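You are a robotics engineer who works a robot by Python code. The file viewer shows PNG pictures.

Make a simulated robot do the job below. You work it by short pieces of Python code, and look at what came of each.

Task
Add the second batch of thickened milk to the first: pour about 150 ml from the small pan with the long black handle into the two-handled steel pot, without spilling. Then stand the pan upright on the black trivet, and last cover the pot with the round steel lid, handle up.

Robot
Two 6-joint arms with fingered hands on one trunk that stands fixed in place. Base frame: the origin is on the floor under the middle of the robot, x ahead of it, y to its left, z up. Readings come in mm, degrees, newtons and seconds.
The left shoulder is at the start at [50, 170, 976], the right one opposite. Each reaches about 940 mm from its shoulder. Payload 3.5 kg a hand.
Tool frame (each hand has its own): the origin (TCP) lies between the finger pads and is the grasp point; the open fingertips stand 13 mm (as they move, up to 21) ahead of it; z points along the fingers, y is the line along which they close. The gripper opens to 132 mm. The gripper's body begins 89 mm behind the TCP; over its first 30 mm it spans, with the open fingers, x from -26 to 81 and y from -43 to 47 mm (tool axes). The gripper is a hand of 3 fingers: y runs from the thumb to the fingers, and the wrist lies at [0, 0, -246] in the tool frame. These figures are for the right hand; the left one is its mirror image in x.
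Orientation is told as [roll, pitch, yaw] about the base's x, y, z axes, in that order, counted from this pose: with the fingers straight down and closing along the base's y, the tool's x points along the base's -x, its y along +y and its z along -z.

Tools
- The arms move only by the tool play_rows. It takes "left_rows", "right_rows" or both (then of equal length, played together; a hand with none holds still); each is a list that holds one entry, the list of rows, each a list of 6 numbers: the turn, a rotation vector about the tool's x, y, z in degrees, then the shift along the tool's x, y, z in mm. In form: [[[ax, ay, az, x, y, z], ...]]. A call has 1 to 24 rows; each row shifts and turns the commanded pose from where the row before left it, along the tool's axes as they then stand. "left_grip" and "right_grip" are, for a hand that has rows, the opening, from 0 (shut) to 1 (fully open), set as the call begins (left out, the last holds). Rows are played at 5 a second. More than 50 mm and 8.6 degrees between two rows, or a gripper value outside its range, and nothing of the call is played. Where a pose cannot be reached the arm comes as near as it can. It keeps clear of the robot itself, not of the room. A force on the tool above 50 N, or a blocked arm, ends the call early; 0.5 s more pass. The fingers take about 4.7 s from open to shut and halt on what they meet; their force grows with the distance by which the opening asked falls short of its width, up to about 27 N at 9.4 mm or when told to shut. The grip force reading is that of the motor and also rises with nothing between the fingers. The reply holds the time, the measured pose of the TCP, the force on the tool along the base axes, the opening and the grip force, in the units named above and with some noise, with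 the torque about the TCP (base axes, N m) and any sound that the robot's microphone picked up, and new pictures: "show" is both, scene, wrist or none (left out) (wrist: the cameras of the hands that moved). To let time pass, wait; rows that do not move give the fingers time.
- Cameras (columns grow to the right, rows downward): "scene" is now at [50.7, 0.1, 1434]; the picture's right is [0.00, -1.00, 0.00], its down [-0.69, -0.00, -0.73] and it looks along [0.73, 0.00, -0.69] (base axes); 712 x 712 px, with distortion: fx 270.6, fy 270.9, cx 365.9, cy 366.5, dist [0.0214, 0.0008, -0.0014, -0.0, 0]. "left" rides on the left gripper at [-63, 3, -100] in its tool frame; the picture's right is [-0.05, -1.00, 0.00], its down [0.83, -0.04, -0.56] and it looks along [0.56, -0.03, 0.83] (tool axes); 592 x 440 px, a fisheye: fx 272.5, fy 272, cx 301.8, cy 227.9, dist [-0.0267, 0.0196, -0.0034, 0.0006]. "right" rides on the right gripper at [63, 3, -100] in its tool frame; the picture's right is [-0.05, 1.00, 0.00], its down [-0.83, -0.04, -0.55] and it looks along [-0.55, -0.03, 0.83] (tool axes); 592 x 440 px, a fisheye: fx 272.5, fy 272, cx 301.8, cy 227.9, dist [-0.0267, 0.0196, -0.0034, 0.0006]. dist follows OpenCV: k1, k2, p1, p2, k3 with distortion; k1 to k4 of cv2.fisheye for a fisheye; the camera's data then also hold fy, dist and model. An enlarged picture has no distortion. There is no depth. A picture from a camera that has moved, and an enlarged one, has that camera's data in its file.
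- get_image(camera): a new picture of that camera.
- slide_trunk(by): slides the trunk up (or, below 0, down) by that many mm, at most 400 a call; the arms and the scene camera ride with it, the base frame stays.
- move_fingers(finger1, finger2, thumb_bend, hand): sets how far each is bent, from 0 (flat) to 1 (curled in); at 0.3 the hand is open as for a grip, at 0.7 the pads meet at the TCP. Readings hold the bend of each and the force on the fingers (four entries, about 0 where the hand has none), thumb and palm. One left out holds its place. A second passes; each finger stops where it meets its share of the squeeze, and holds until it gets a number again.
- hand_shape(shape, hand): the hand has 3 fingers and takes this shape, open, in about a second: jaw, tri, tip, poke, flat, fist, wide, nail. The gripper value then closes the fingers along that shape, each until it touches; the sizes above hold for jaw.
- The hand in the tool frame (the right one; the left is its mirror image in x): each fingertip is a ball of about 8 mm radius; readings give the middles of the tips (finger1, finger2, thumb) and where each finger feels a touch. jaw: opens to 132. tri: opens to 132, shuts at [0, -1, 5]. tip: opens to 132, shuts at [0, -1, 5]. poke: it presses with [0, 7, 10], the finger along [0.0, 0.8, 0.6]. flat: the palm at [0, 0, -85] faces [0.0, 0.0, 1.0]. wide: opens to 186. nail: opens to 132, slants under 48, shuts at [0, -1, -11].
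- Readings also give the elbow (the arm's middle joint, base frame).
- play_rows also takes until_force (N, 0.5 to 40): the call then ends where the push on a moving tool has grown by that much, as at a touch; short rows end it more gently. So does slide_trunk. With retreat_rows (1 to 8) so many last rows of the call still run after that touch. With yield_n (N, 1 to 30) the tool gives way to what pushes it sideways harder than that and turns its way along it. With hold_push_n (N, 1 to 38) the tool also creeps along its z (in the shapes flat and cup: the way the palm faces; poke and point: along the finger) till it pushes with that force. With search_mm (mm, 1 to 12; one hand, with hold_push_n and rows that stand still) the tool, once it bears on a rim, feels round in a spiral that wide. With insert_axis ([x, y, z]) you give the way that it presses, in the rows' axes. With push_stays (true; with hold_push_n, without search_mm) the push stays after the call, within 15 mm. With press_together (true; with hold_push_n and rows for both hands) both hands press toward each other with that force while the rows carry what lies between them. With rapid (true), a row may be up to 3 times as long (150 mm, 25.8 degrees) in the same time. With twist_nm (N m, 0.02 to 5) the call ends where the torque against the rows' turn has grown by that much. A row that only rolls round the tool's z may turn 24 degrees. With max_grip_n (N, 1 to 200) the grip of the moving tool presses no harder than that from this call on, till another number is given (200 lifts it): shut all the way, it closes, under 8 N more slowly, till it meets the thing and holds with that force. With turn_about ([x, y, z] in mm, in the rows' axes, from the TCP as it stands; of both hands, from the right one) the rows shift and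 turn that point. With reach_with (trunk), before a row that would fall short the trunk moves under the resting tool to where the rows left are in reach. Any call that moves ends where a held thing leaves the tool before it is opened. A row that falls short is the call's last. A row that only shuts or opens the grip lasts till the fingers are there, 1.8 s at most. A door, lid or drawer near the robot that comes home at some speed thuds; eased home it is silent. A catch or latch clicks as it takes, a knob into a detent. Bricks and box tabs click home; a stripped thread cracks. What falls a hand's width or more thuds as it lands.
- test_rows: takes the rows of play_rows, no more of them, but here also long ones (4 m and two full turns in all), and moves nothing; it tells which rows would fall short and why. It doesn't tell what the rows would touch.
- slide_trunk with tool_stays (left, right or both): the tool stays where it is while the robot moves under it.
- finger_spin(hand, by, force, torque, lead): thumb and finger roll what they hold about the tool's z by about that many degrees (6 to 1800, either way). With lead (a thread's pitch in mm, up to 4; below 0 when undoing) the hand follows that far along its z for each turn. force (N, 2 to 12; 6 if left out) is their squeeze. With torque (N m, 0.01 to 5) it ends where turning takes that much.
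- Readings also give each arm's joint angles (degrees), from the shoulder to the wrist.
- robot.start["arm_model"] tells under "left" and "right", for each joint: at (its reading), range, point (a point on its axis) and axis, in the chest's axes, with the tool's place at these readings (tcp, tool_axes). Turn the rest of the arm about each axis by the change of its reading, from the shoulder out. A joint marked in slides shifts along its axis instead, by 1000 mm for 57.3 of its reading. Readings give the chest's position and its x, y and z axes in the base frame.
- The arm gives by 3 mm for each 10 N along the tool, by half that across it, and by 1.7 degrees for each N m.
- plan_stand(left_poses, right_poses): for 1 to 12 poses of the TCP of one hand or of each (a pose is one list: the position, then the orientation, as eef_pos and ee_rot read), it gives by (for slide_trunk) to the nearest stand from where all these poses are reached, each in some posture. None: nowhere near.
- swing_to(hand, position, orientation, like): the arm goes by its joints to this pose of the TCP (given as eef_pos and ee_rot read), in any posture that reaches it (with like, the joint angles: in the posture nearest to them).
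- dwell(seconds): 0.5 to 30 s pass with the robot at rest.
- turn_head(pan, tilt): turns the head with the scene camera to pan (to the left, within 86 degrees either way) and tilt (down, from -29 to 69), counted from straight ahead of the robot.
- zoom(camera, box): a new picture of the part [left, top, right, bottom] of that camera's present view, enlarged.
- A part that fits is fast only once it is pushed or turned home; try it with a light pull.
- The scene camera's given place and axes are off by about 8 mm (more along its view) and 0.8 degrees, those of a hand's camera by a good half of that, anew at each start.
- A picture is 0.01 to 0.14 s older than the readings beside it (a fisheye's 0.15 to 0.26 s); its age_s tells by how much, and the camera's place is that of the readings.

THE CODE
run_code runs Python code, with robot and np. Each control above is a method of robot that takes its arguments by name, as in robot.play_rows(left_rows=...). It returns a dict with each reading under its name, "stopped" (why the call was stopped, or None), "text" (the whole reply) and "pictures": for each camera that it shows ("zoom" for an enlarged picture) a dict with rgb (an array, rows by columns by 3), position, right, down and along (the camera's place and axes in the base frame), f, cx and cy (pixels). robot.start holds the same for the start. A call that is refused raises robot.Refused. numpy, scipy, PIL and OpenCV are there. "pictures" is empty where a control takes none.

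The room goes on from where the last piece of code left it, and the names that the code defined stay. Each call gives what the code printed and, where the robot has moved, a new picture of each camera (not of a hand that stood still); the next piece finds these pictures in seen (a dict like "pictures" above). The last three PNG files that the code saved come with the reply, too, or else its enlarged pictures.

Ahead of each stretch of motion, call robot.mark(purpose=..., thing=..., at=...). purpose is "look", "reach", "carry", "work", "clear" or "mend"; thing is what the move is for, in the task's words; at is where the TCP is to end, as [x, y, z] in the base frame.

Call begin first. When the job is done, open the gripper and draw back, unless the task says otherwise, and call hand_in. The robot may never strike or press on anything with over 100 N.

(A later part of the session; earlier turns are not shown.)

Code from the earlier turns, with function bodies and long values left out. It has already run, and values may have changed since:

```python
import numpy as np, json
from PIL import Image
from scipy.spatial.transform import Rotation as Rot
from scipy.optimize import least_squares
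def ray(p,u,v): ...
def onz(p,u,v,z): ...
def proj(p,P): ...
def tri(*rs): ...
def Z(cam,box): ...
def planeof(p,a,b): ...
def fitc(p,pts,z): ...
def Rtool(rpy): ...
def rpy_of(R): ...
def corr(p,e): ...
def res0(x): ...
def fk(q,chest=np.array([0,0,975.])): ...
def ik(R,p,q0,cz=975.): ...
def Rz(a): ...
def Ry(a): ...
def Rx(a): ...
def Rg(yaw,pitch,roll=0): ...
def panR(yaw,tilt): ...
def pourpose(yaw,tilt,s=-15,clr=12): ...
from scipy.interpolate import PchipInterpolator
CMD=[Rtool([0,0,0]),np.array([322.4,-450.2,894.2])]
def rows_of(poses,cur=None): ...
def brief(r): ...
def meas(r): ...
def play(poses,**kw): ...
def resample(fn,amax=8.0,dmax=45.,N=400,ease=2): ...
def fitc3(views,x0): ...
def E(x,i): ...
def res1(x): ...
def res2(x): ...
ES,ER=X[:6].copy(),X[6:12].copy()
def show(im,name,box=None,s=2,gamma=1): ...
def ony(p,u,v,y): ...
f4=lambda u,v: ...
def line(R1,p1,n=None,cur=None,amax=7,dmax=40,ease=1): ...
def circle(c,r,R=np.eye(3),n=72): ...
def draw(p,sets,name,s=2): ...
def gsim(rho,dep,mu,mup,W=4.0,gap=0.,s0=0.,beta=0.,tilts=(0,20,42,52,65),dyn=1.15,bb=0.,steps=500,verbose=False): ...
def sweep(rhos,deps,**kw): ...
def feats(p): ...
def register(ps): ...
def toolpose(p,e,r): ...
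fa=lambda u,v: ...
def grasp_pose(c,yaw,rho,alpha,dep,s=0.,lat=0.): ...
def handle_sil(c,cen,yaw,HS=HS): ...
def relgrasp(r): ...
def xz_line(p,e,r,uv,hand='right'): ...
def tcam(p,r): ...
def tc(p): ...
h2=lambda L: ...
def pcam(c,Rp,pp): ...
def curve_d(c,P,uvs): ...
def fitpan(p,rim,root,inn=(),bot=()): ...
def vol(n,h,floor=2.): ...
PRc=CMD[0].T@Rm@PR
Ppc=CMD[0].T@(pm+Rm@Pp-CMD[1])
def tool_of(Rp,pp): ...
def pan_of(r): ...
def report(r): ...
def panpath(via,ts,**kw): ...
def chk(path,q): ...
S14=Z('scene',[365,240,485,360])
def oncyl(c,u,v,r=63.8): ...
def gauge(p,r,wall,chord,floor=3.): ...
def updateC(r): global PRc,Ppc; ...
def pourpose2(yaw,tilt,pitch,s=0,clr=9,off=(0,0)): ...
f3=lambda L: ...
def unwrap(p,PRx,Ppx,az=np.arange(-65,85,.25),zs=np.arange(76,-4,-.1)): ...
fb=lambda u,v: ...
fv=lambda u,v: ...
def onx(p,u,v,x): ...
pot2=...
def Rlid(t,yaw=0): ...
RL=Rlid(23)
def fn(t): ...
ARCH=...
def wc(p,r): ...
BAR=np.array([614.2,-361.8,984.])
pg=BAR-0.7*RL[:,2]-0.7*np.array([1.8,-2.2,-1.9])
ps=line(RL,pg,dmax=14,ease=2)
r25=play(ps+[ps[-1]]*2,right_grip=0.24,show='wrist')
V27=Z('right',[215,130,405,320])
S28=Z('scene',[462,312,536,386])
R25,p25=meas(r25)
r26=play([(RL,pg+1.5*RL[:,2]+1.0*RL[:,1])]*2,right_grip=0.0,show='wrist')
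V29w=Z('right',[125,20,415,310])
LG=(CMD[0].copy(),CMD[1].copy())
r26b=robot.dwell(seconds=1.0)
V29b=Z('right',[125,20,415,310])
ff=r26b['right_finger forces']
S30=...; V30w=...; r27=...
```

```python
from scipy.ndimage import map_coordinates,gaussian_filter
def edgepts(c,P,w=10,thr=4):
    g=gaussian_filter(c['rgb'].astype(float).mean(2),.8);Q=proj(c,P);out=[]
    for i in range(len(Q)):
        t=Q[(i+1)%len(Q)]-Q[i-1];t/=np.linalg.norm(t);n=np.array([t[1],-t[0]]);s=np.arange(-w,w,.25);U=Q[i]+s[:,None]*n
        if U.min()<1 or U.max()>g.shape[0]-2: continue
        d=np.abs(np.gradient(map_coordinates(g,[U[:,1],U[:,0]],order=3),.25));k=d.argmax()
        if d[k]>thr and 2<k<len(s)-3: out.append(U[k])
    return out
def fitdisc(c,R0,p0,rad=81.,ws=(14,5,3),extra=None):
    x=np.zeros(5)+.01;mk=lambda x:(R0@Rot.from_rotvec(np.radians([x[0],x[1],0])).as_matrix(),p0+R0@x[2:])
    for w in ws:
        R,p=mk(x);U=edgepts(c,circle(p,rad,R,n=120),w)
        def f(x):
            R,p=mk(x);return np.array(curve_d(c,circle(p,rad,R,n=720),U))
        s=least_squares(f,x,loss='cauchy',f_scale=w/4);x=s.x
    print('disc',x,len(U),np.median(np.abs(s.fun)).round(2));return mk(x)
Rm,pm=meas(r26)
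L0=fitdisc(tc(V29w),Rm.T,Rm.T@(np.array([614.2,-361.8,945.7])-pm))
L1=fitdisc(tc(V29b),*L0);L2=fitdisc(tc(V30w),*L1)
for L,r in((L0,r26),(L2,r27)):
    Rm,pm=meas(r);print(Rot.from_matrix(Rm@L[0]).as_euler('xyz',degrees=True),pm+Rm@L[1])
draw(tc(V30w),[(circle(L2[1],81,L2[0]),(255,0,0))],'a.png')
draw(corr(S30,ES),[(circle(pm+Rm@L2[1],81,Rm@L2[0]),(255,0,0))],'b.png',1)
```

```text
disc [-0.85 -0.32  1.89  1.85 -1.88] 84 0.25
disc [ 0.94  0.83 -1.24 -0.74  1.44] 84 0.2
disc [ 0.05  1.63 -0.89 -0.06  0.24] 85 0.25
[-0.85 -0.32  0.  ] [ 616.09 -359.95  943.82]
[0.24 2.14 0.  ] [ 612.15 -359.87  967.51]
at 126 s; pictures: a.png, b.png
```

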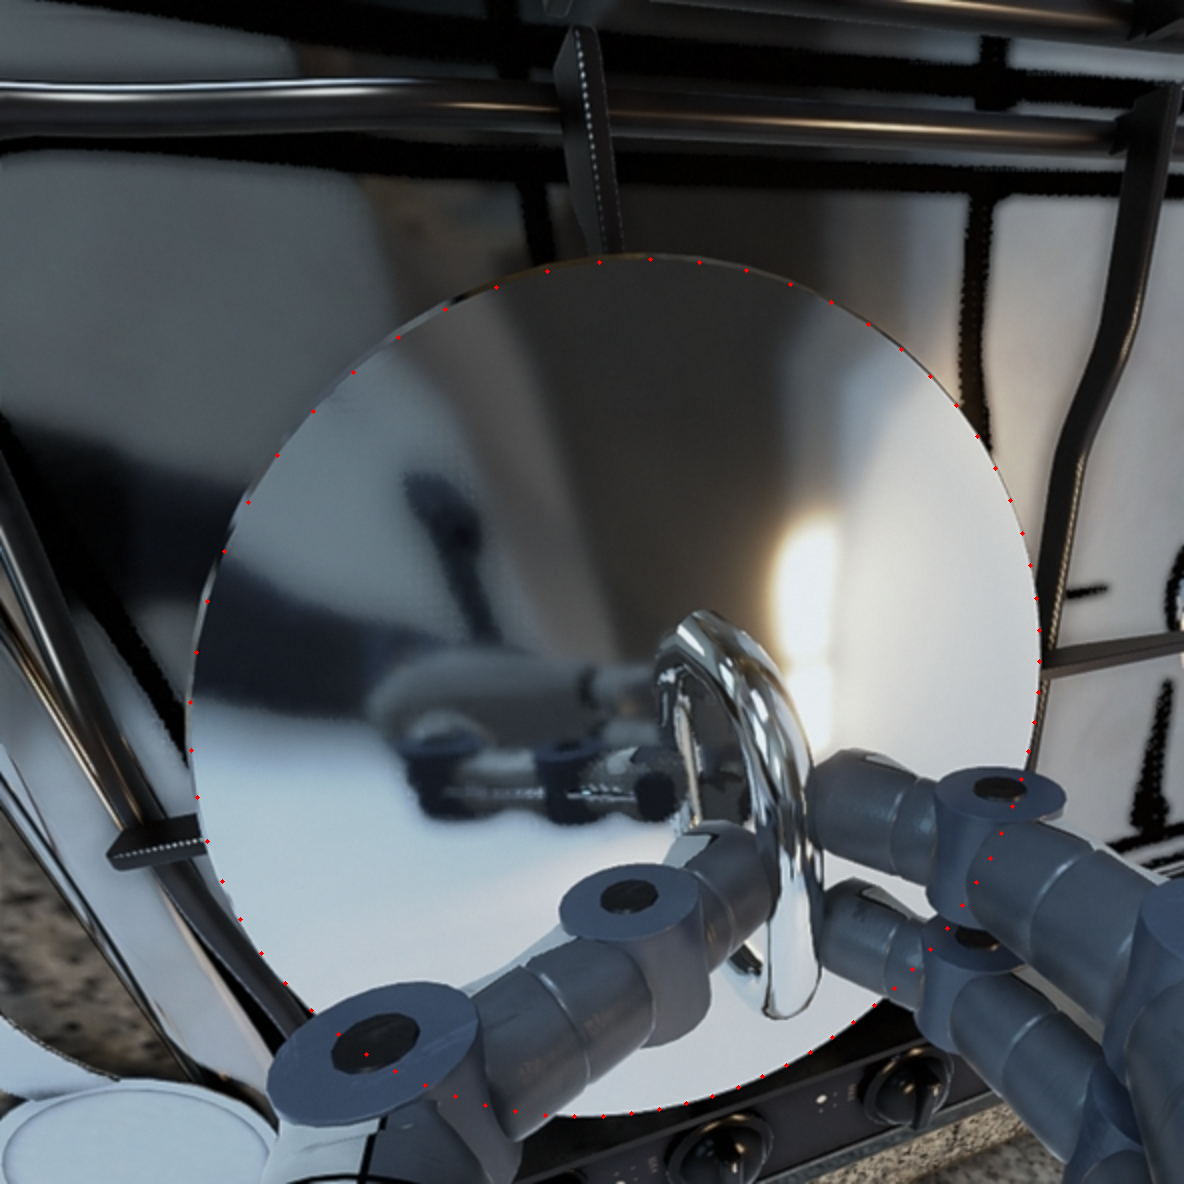

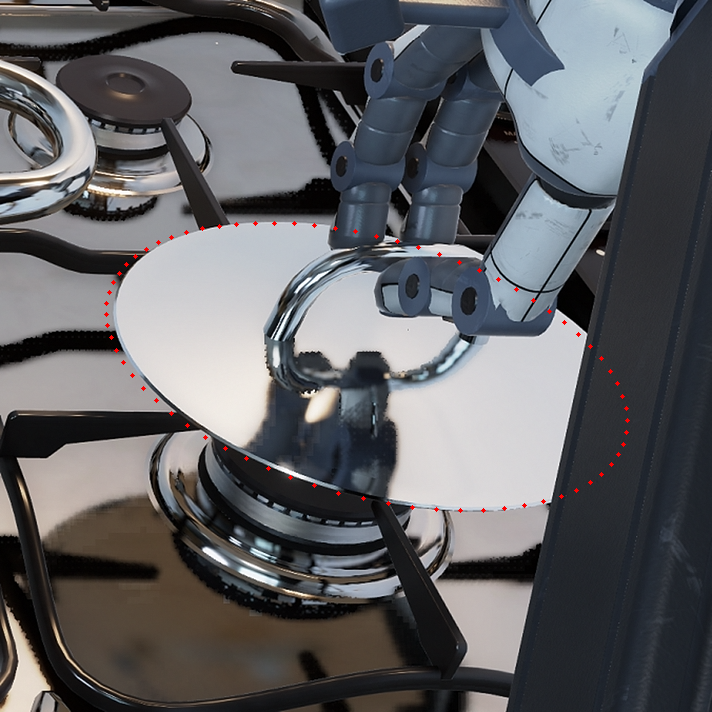

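```python
PR,Pp=L2[0]@Rx(0.4)@Ry(0.2),L2[1];updateC(r27)
Rp0,pp0=CMD[0]@PRc,CMD[1]+CMD[0]@Ppc;e0=Rot.from_matrix(Rp0).as_euler('xyz',degrees=True)
POT=np.array([613.8,-132.3,1058.8])
via=np.array([[*pp0,*e0],[612.5,-358,1062,0,.8,0],[613,-315,1094,0,0,0],[613.5,-200,1097,0,0,0],[613.8,-131.3,1080,0,0,0]])
path=panpath(via,[0,.28,.45,.78,1],amax=5,dmax=30,ease=3);print(len(path))
for R,p in path: print((p+R@Ppc).round(),ik(R,p,r27['right_joint angles'],936).round(1))
r28=play(path+[path[-1]]*2,show='wrist')
V31w=Z('right',[115,0,425,310]);S31=Z('scene',[362,255,477,370])
```

```text
15
[ 612. -360.  975.] [ 22.1 121.    0.    9.7   8.5 -99.4 -19.1]
[ 612. -360.  989.] [  22.1  122.2    0.    10.     8.5 -100.3  -19. ]
[ 612. -360. 1010.] [  22.   123.9    0.    10.6    8.5 -101.7  -18.8]
[ 612. -359. 1038.] [  22.   126.2    0.    11.4    8.5 -103.4  -18.4]
[ 613. -357. 1066.] [  21.8  128.3    0.    12.2    8.6 -104.9  -18. ]
[ 613. -338. 1086.] [  19.8  130.1    0.    12.5    8.  -106.   -16.1]
[ 613. -312. 1094.] [  16.9  131.2    0.    12.4    6.8 -106.6  -13.6]
[ 613. -283. 1096.] [  13.6  131.7    0.    12.1    5.4 -106.9  -11. ]
[ 613. -255. 1096.] [  10.2  132.1    0.    11.9    4.  -107.1   -8.4]
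[ 613. -227. 1097.] [   6.8  132.4    0.    11.8    2.4 -107.2   -5.7]
[ 614. -199. 1097.] [   3.3  132.6    0.    11.7    0.9 -107.3   -3. ]
[ 614. -171. 1093.] [  -0.2  132.4    0.    11.5   -0.7 -107.1   -0.3]
[ 614. -151. 1087.] [  -2.7  131.9    0.    11.3   -1.8 -106.6    1.6]
[ 614. -138. 1082.] [  -4.3  131.5    0.    11.2   -2.5 -106.3    2.9]
[ 614. -131. 1080.] [  -5.1  131.3    0.    11.1   -2.9 -106.1    3.6]
stopped None t 129.6
  right_eef_pos [616.3, -134.3, 1117.7]
  right_ee_rot [24.7, -0.3, -90.3]
  right_contact_force [-0.1, -0.7, -1.6]
  right_wrist_torque [-0.03, -0.03, 0.01]
  right_grip_width 6.2
  right_grip_force 26.8
  right_finger forces [11.5, 11.8, 0.1, 0.0, 23.8, 0.0]
  right_fingertips [[12.8, 8.7, 5.3], [-11.9, 9.4, 5.5], [0.3, -10.9, 2.4]]
  right_joint angles [-4.6, 131.1, 0.0, 11.2, -2.4, -106.5, 3.7]
  chest position [1.3, 0.9, 935.6]
 * left_mean force [0.08, 0.05, 0.1]
 * right_mean force [0.04, 0.13, -1.65]
 * right_touch [[11.2, 4.7, 3.5], [-11.3, 4.7, 4.0], [0.7, -4.9, 2.2]]
 * right joints allow a turn about the tool's z of [160.0, -170.0]
  cmd [ 614.21 -131.25 1119.53] [ 25.34  -0.64 -90.01]
at 130 s; pictures: scene, right, 159_zoom.png, 160_zoom.png
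```

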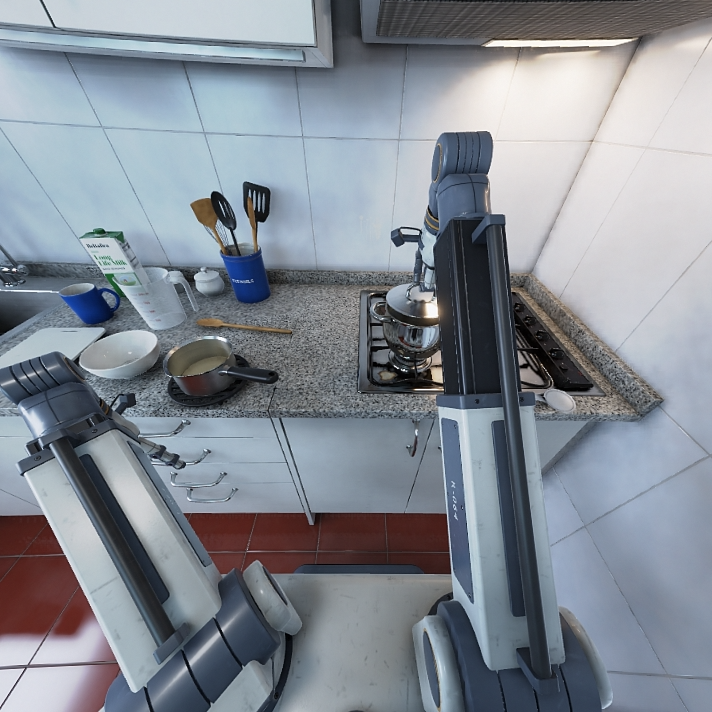

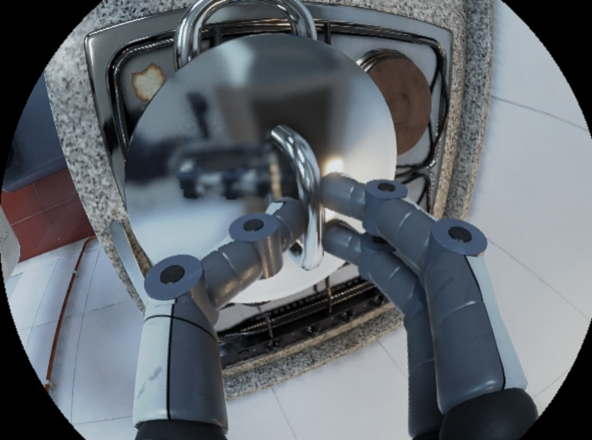

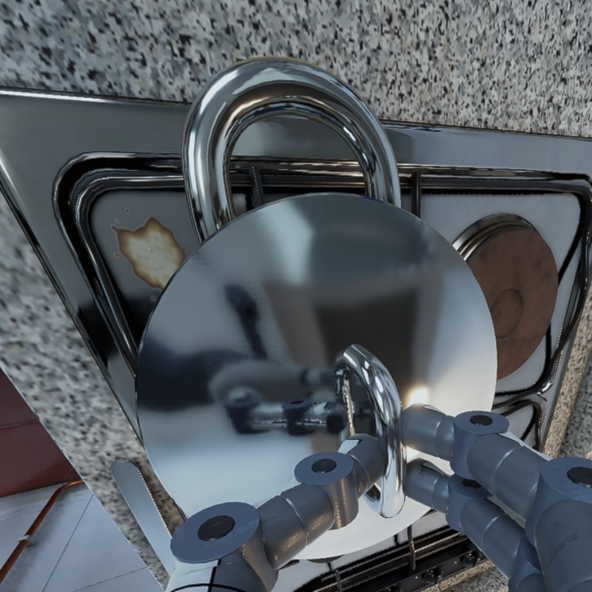

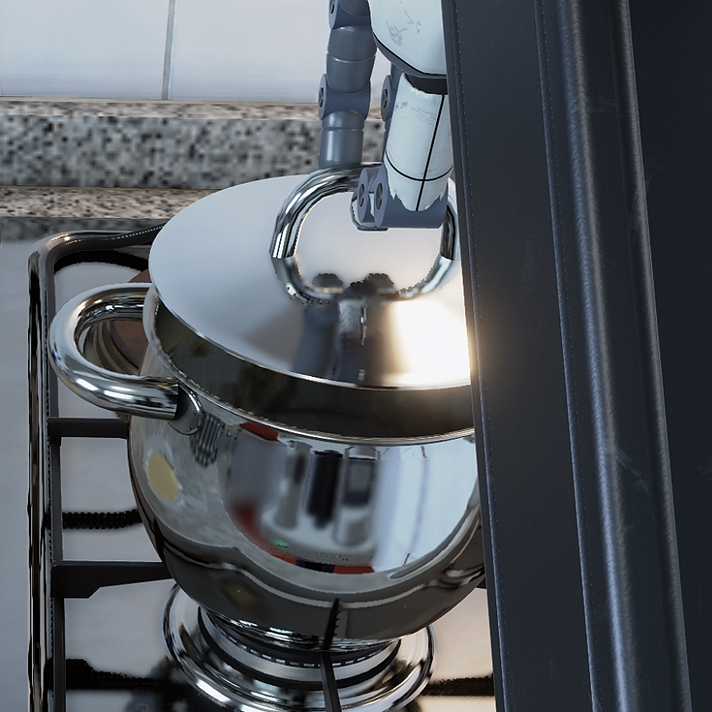

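```python
L3=fitdisc(tc(V31w),*L2,ws=(5,3));Rm,pm=meas(r28);lc=pm+Rm@L3[1];print(lc,Rot.from_matrix(Rm@L3[0]).as_euler('xyz',degrees=True))
cw=wc(V31w,r28);cs=corr(S31,ES)
for z in (1035,1040,1045,1050):
    print(z,'hand',[onz(cw,*uv,z)[:2] for uv in[(207,175),(380,180),(277,84)]],'scene',[onz(cs,*uv,z)[:2] for uv in[(140,396),(125,299),(63,340)]])
lid5=[(149,265),(165,222),(210,192),(270,177),(165,303),(220,346),(290,374),(390,390),(460,386)]
for z in(1075,1078,1081): print(z,fitc(cs,lid5,z))
print(fitc(corr(S14,ES),pot2,1058.8),fitc(cs,[(142,315),(150,288),(155,352),(200,394),(270,427),(380,445),(460,439)],1058.8))
draw(cs,[(circle(lc,81,Rm@L3[0]),(255,0,0)),(circle(POT,80.5),(0,255,0))],'a.png')
```

```text
disc [-0.11  0.2  -0.64  0.75  0.11] 88 0.21
[ 615.37 -132.45 1080.77] [-0.37  0.24 -0.  ]
1035 hand [array([582.87, -40.51]), array([654.03, -40.92]), array([614.55, -15.73])] scene [array([598.53, -51.85]), array([671.35, -49.51]), array([638.35, -22.86])]
1040 hand [array([582.62, -41.35]), array([651.69, -41.75]), array([613.37, -17.3 ])] scene [array([590.89, -51.1 ]), array([662.71, -48.79]), array([630.16, -22.51])]
1045 hand [array([582.38, -42.19]), array([649.35, -42.58]), array([612.2 , -18.87])] scene [array([583.26, -50.35]), array([654.07, -48.07]), array([621.98, -22.15])]
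1050 hand [array([582.14, -43.03]), array([647.02, -43.4 ]), array([611.02, -20.44])] scene [array([575.63, -49.6 ]), array([645.42, -47.35]), array([613.79, -21.8 ])]
1075 (array([ 625.98, -136.39,   82.13]), np.float64(0.43105468484159815))
1078 (array([ 620.57, -135.09,   81.36]), np.float64(0.4270310326512714))
1081 (array([ 615.16, -133.8 ,   80.6 ]), np.float64(0.4230073754112027))
(array([ 614.31, -132.77,   80.37]), np.float64(0.828450425610697)) (array([ 614.3 , -133.09,   80.76]), np.float64(0.33447583869667596))
at 130 s; pictures: a.png
```

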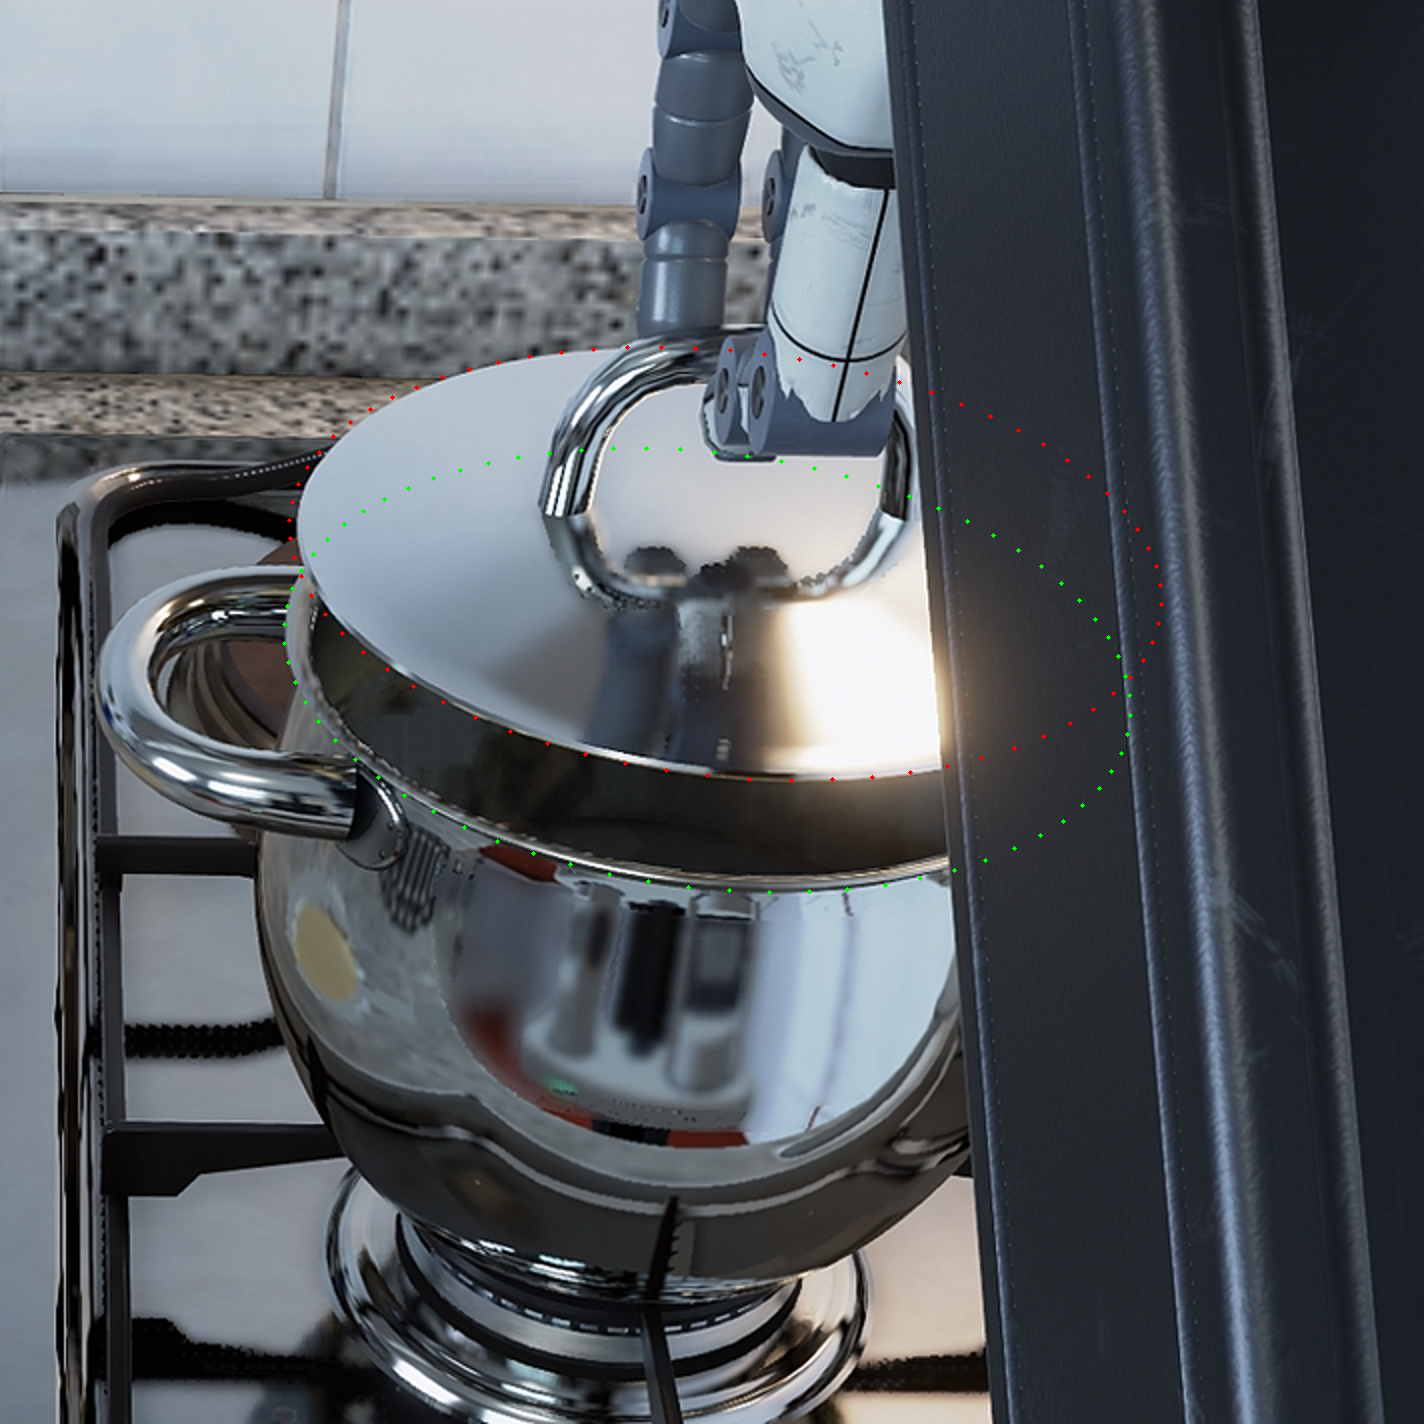

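```python
Rc,pc=CMD[0].copy(),CMD[1]+[-.8,.8,0]
r29=play([(Rc,pc-[0,0,d]) for d in [3,7,10,12.5,14.5,16,17.5,19,20.5,22,23.5,25,26.5,28]],until_force=2.5,show='wrist')
if r29['stopped']: CMD[:]=[Rc,np.array([pc[0],pc[1],r29['right_eef_pos'][2]+1])]
V32w=Z('right',[115,0,425,310]);S32=Z('scene',[365,275,455,365])
L4=fitdisc(tc(V32w),*L3,ws=(8,3));Rm,pm=meas(r29);print(pm+Rm@L4[1],Rot.from_matrix(Rm@L4[0]).as_euler('xyz',degrees=True))
```

```text
stopped stopped in row 10 (right hand): the force on the tool changed by as much as was asked; the commanded pose now lies on the row's line, as far along as the tool got t 132.0
  right_eef_pos [615.6, -133.2, 1100.1]
  right_ee_rot [24.8, -0.3, -90.3]
  right_contact_force [-0.1, 0.5, -0.9]
  right_wrist_torque [0.02, -0.01, 0.01]
  right_grip_width 6.3
  right_grip_force 26.8
  right_finger forces [12.0, 12.3, 0.0, 0.0, 24.5, 0.0]
  right_fingertips [[12.8, 8.7, 5.3], [-11.9, 9.4, 5.5], [0.3, -10.9, 2.4]]
  right_joint angles [-4.8, 129.8, 0.0, 10.5, -2.4, -105.2, 3.9]
  chest position [1.2, 1.0, 935.6]
 * right_touch [[11.0, 4.3, 4.3], [-10.7, 4.1, 3.1], [-0.1, -4.8, 2.2]]
 * right joints allow a turn about the tool's z of [160.0, -170.0]
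 * stopped in row 10 (right hand) the force on the tool changed by as much as was asked; the commanded pose now lies on the row's line, as far along as the tool got
  cmd [ 615.6 -133.2 1100.1] [ 24.8  -0.3 -90.3]
disc [ 0.07 -0.22  0.37  0.08  0.12] 91 0.29
[ 615.11 -131.27 1063.29] [-0.3  -0.08 -0.  ]
at 132 s; pictures: scene, right, 163_zoom.png, 164_zoom.png
```

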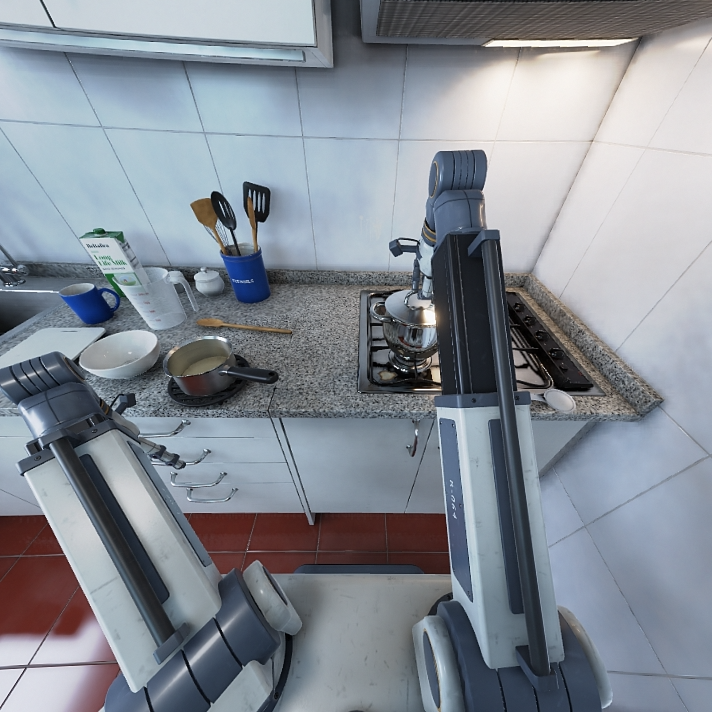

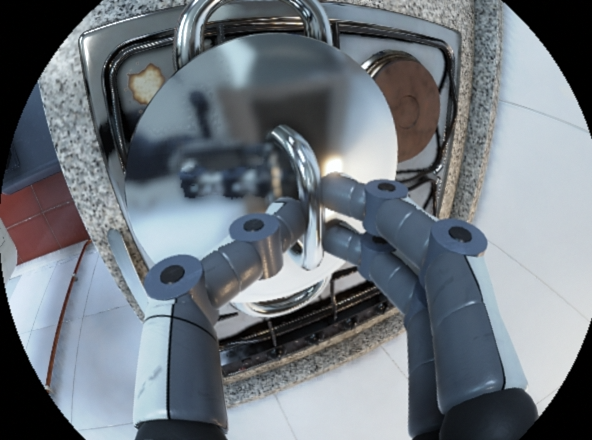

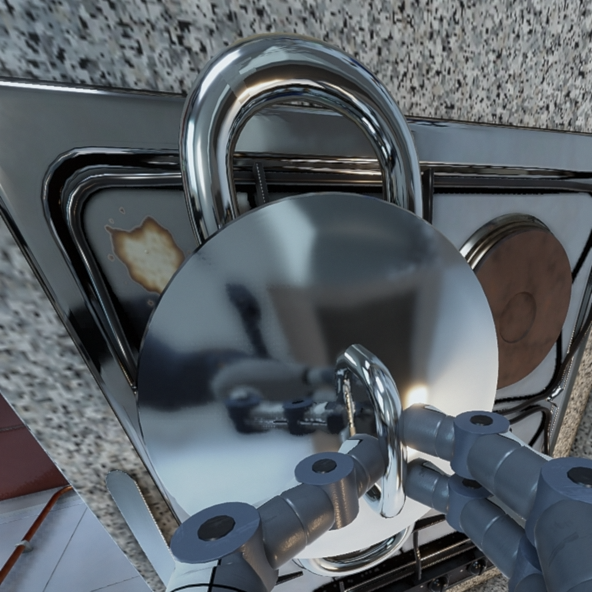

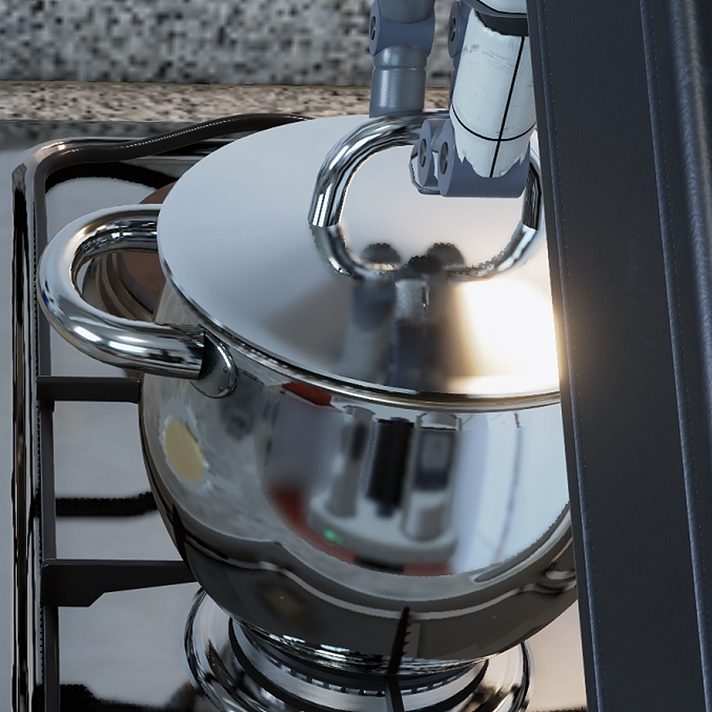

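```python
Rc,pc=CMD[0].copy(),CMD[1].copy();pend=np.array([500,-330,1150.])
robot.mark(purpose='clear',thing='round steel lid on the pot',at=[float(v) for v in pend])
spp=PchipInterpolator([0,.22,.55,1],[pc,pc-48*Rc[:,2],[560,-215,1160],pend])
path=resample(lambda t:(Rz(-20*t*t)@Ry(-6*t)@Rc,spp(t)),amax=6,dmax=35,ease=2)
q=r29['right_joint angles'];qq=[]
for R,p in path: q=ik(R,p,q,936);qq.append(q)
print(len(path),np.min(qq,0),np.max(qq,0))
r30=play([tuple(CMD)],right_grip=0.3,show='none')
if r30['right_grip_width']>30 and max(r30['right_finger forces'])<1 and np.max(qq,0)[1]<138:
    r31=play(path+[path[-1]],show='both')
    S33=Z('scene',[362,270,477,385]);S34=Z('scene',[140,300,300,440]);S35=Z('scene',[340,250,600,430])
```

```text
10 [  -5.59  131.09    0.      7.4    -3.76 -109.65   -0.21] [  19.    140.46    0.     10.86   -0.84 -105.65    4.31]
stopped None t 133.4
  right_eef_pos [615.6, -133.4, 1100.3]
  right_ee_rot [24.8, -0.3, -90.3]
  right_contact_force [0.2, -0.1, 0.4]
  right_wrist_torque [0.0, -0.02, 0.02]
  right_grip_width 38.5
  right_grip_force 0.1
  right_finger forces [0.0, 0.0, 0.0, 0.0, 0.0, 0.0]
  right_fingertips [[12.6, 27.5, 4.6], [-12.1, 26.7, 4.6], [-0.4, -27.2, 3.3]]
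  right_joint angles [-4.8, 129.8, 0.0, 10.5, -2.5, -105.2, 3.8]
  chest position [1.2, 1.0, 935.6]
 * left_mean force [-0.02, -0.02, -0.23]
 * right_mean force [0.01, -0.01, 0.07]
 * right joints allow a turn about the tool's z of [160.0, -170.0]
  cmd [ 613.41 -130.45 1101.1 ] [ 25.34  -0.64 -90.01]
at 133 s; pictures: scene, right
```

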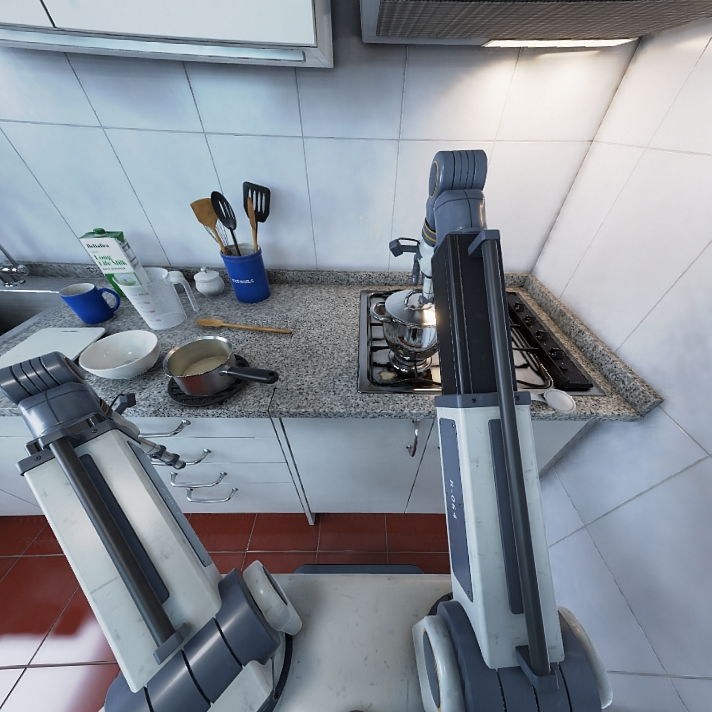

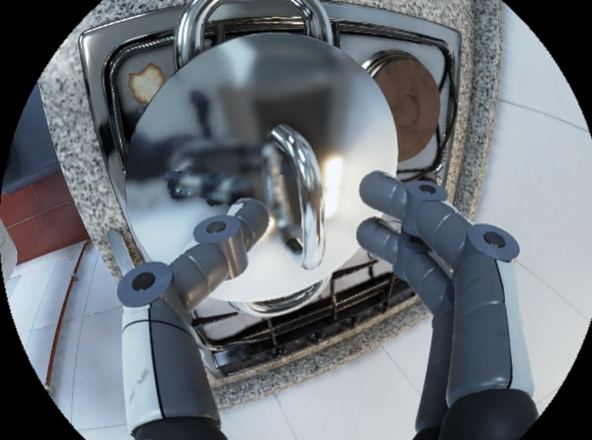

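```python
pend=np.array([525,-345,1125.])
spp=PchipInterpolator([0,.2,.55,1],[pc,pc-46*Rc[:,2],[575,-225,1150],pend])
path=resample(lambda t:(Rz(-20*t*t)@Rc,spp(t)),amax=6,dmax=35,ease=2)
q=r30['right_joint angles'];qq=[]
for R,p in path: q=ik(R,p,q,936);qq.append(q)
print(len(path),np.min(qq,0),np.max(qq,0))
if np.max(qq,0)[1]<137.7:
    robot.mark(purpose='clear',thing='round steel lid on the pot',at=[float(v) for v in pend])
    r31=play(path+[path[-1]],right_grip=0.7,show='both')
    S33=Z('scene',[362,270,477,385]);S34=Z('scene',[140,300,300,440]);S35=Z('scene',[290,250,520,430])
```

```text
10 [  -5.54  131.1     0.      8.82   -3.24 -110.84   -1.04] [  19.92  136.16    0.     11.02   -0.3  -105.91    4.02]
stopped None t 135.8
  right_eef_pos [527.0, -347.3, 1123.6]
  right_ee_rot [25.1, -0.4, -110.0]
  right_contact_force [0.9, 0.1, -0.5]
  right_wrist_torque [0.01, 0.01, 0.01]
  right_grip_width 90.0
  right_grip_force 0.1
  right_finger forces [0.0, 0.0, 0.0, 0.1, 0.0, 0.0]
  right_fingertips [[12.3, 54.2, 4.6], [-12.2, 53.9, 5.8], [0.5, -54.5, 3.5]]
  right_joint angles [20.4, 135.5, 0.0, 8.9, -0.2, -110.4, -0.5]
  chest position [1.1, 0.7, 935.6]
 * right joints allow a turn about the tool's z of [170.0, -170.0]
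  cmd [ 525. -345. 1125.] [  25.34   -0.64 -110.01]
at 136 s; pictures: scene, right, 169_zoom.png, 170_zoom.png, 171_zoom.png
```

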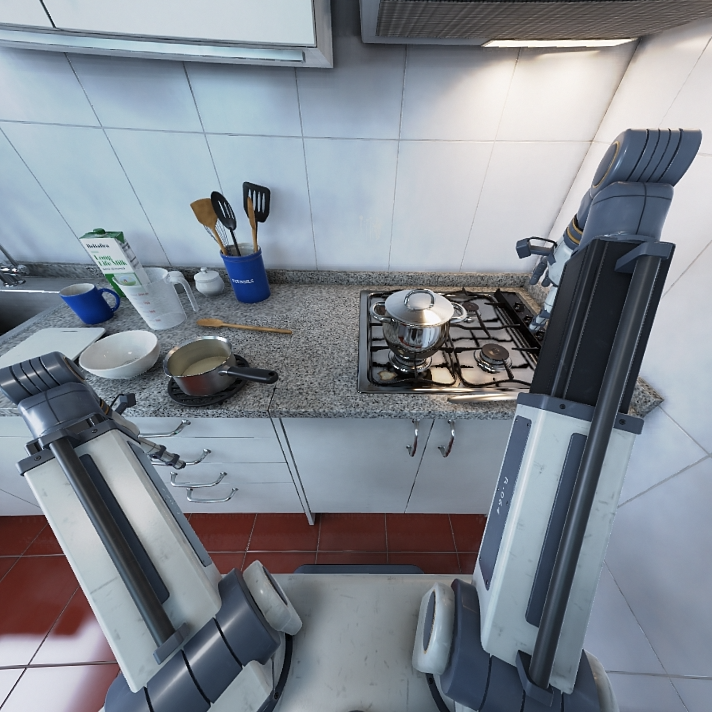

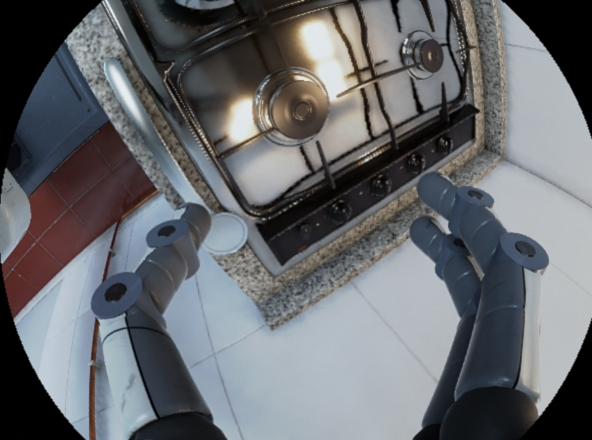

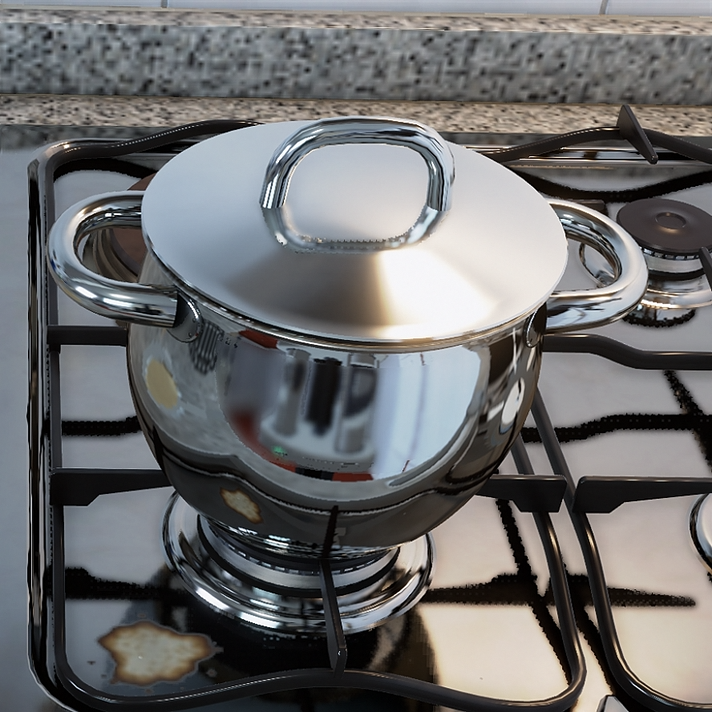

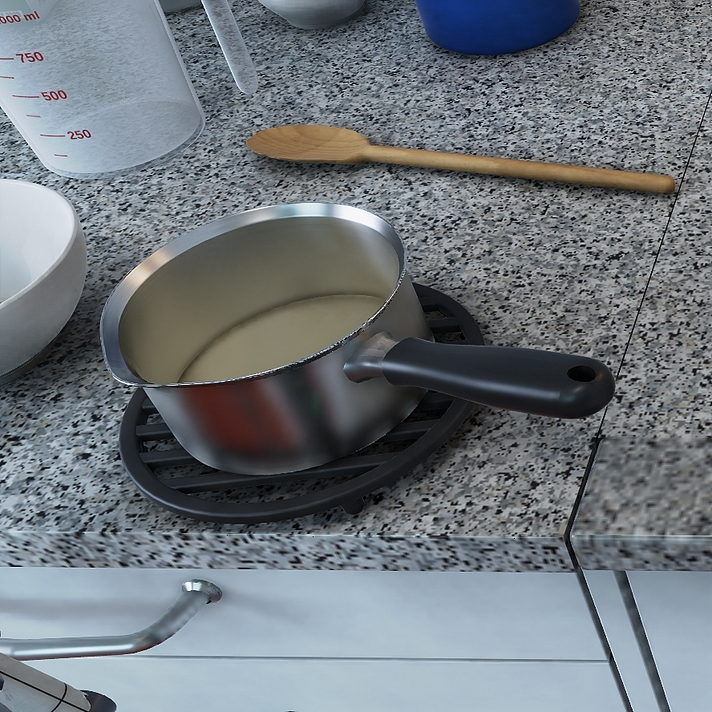

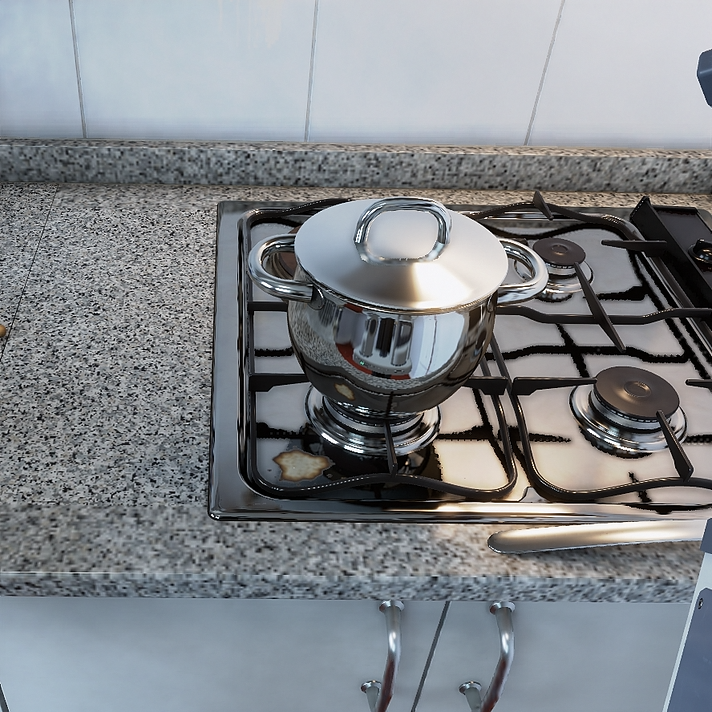

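Request:
hand_in()

```text
Handed in.
```

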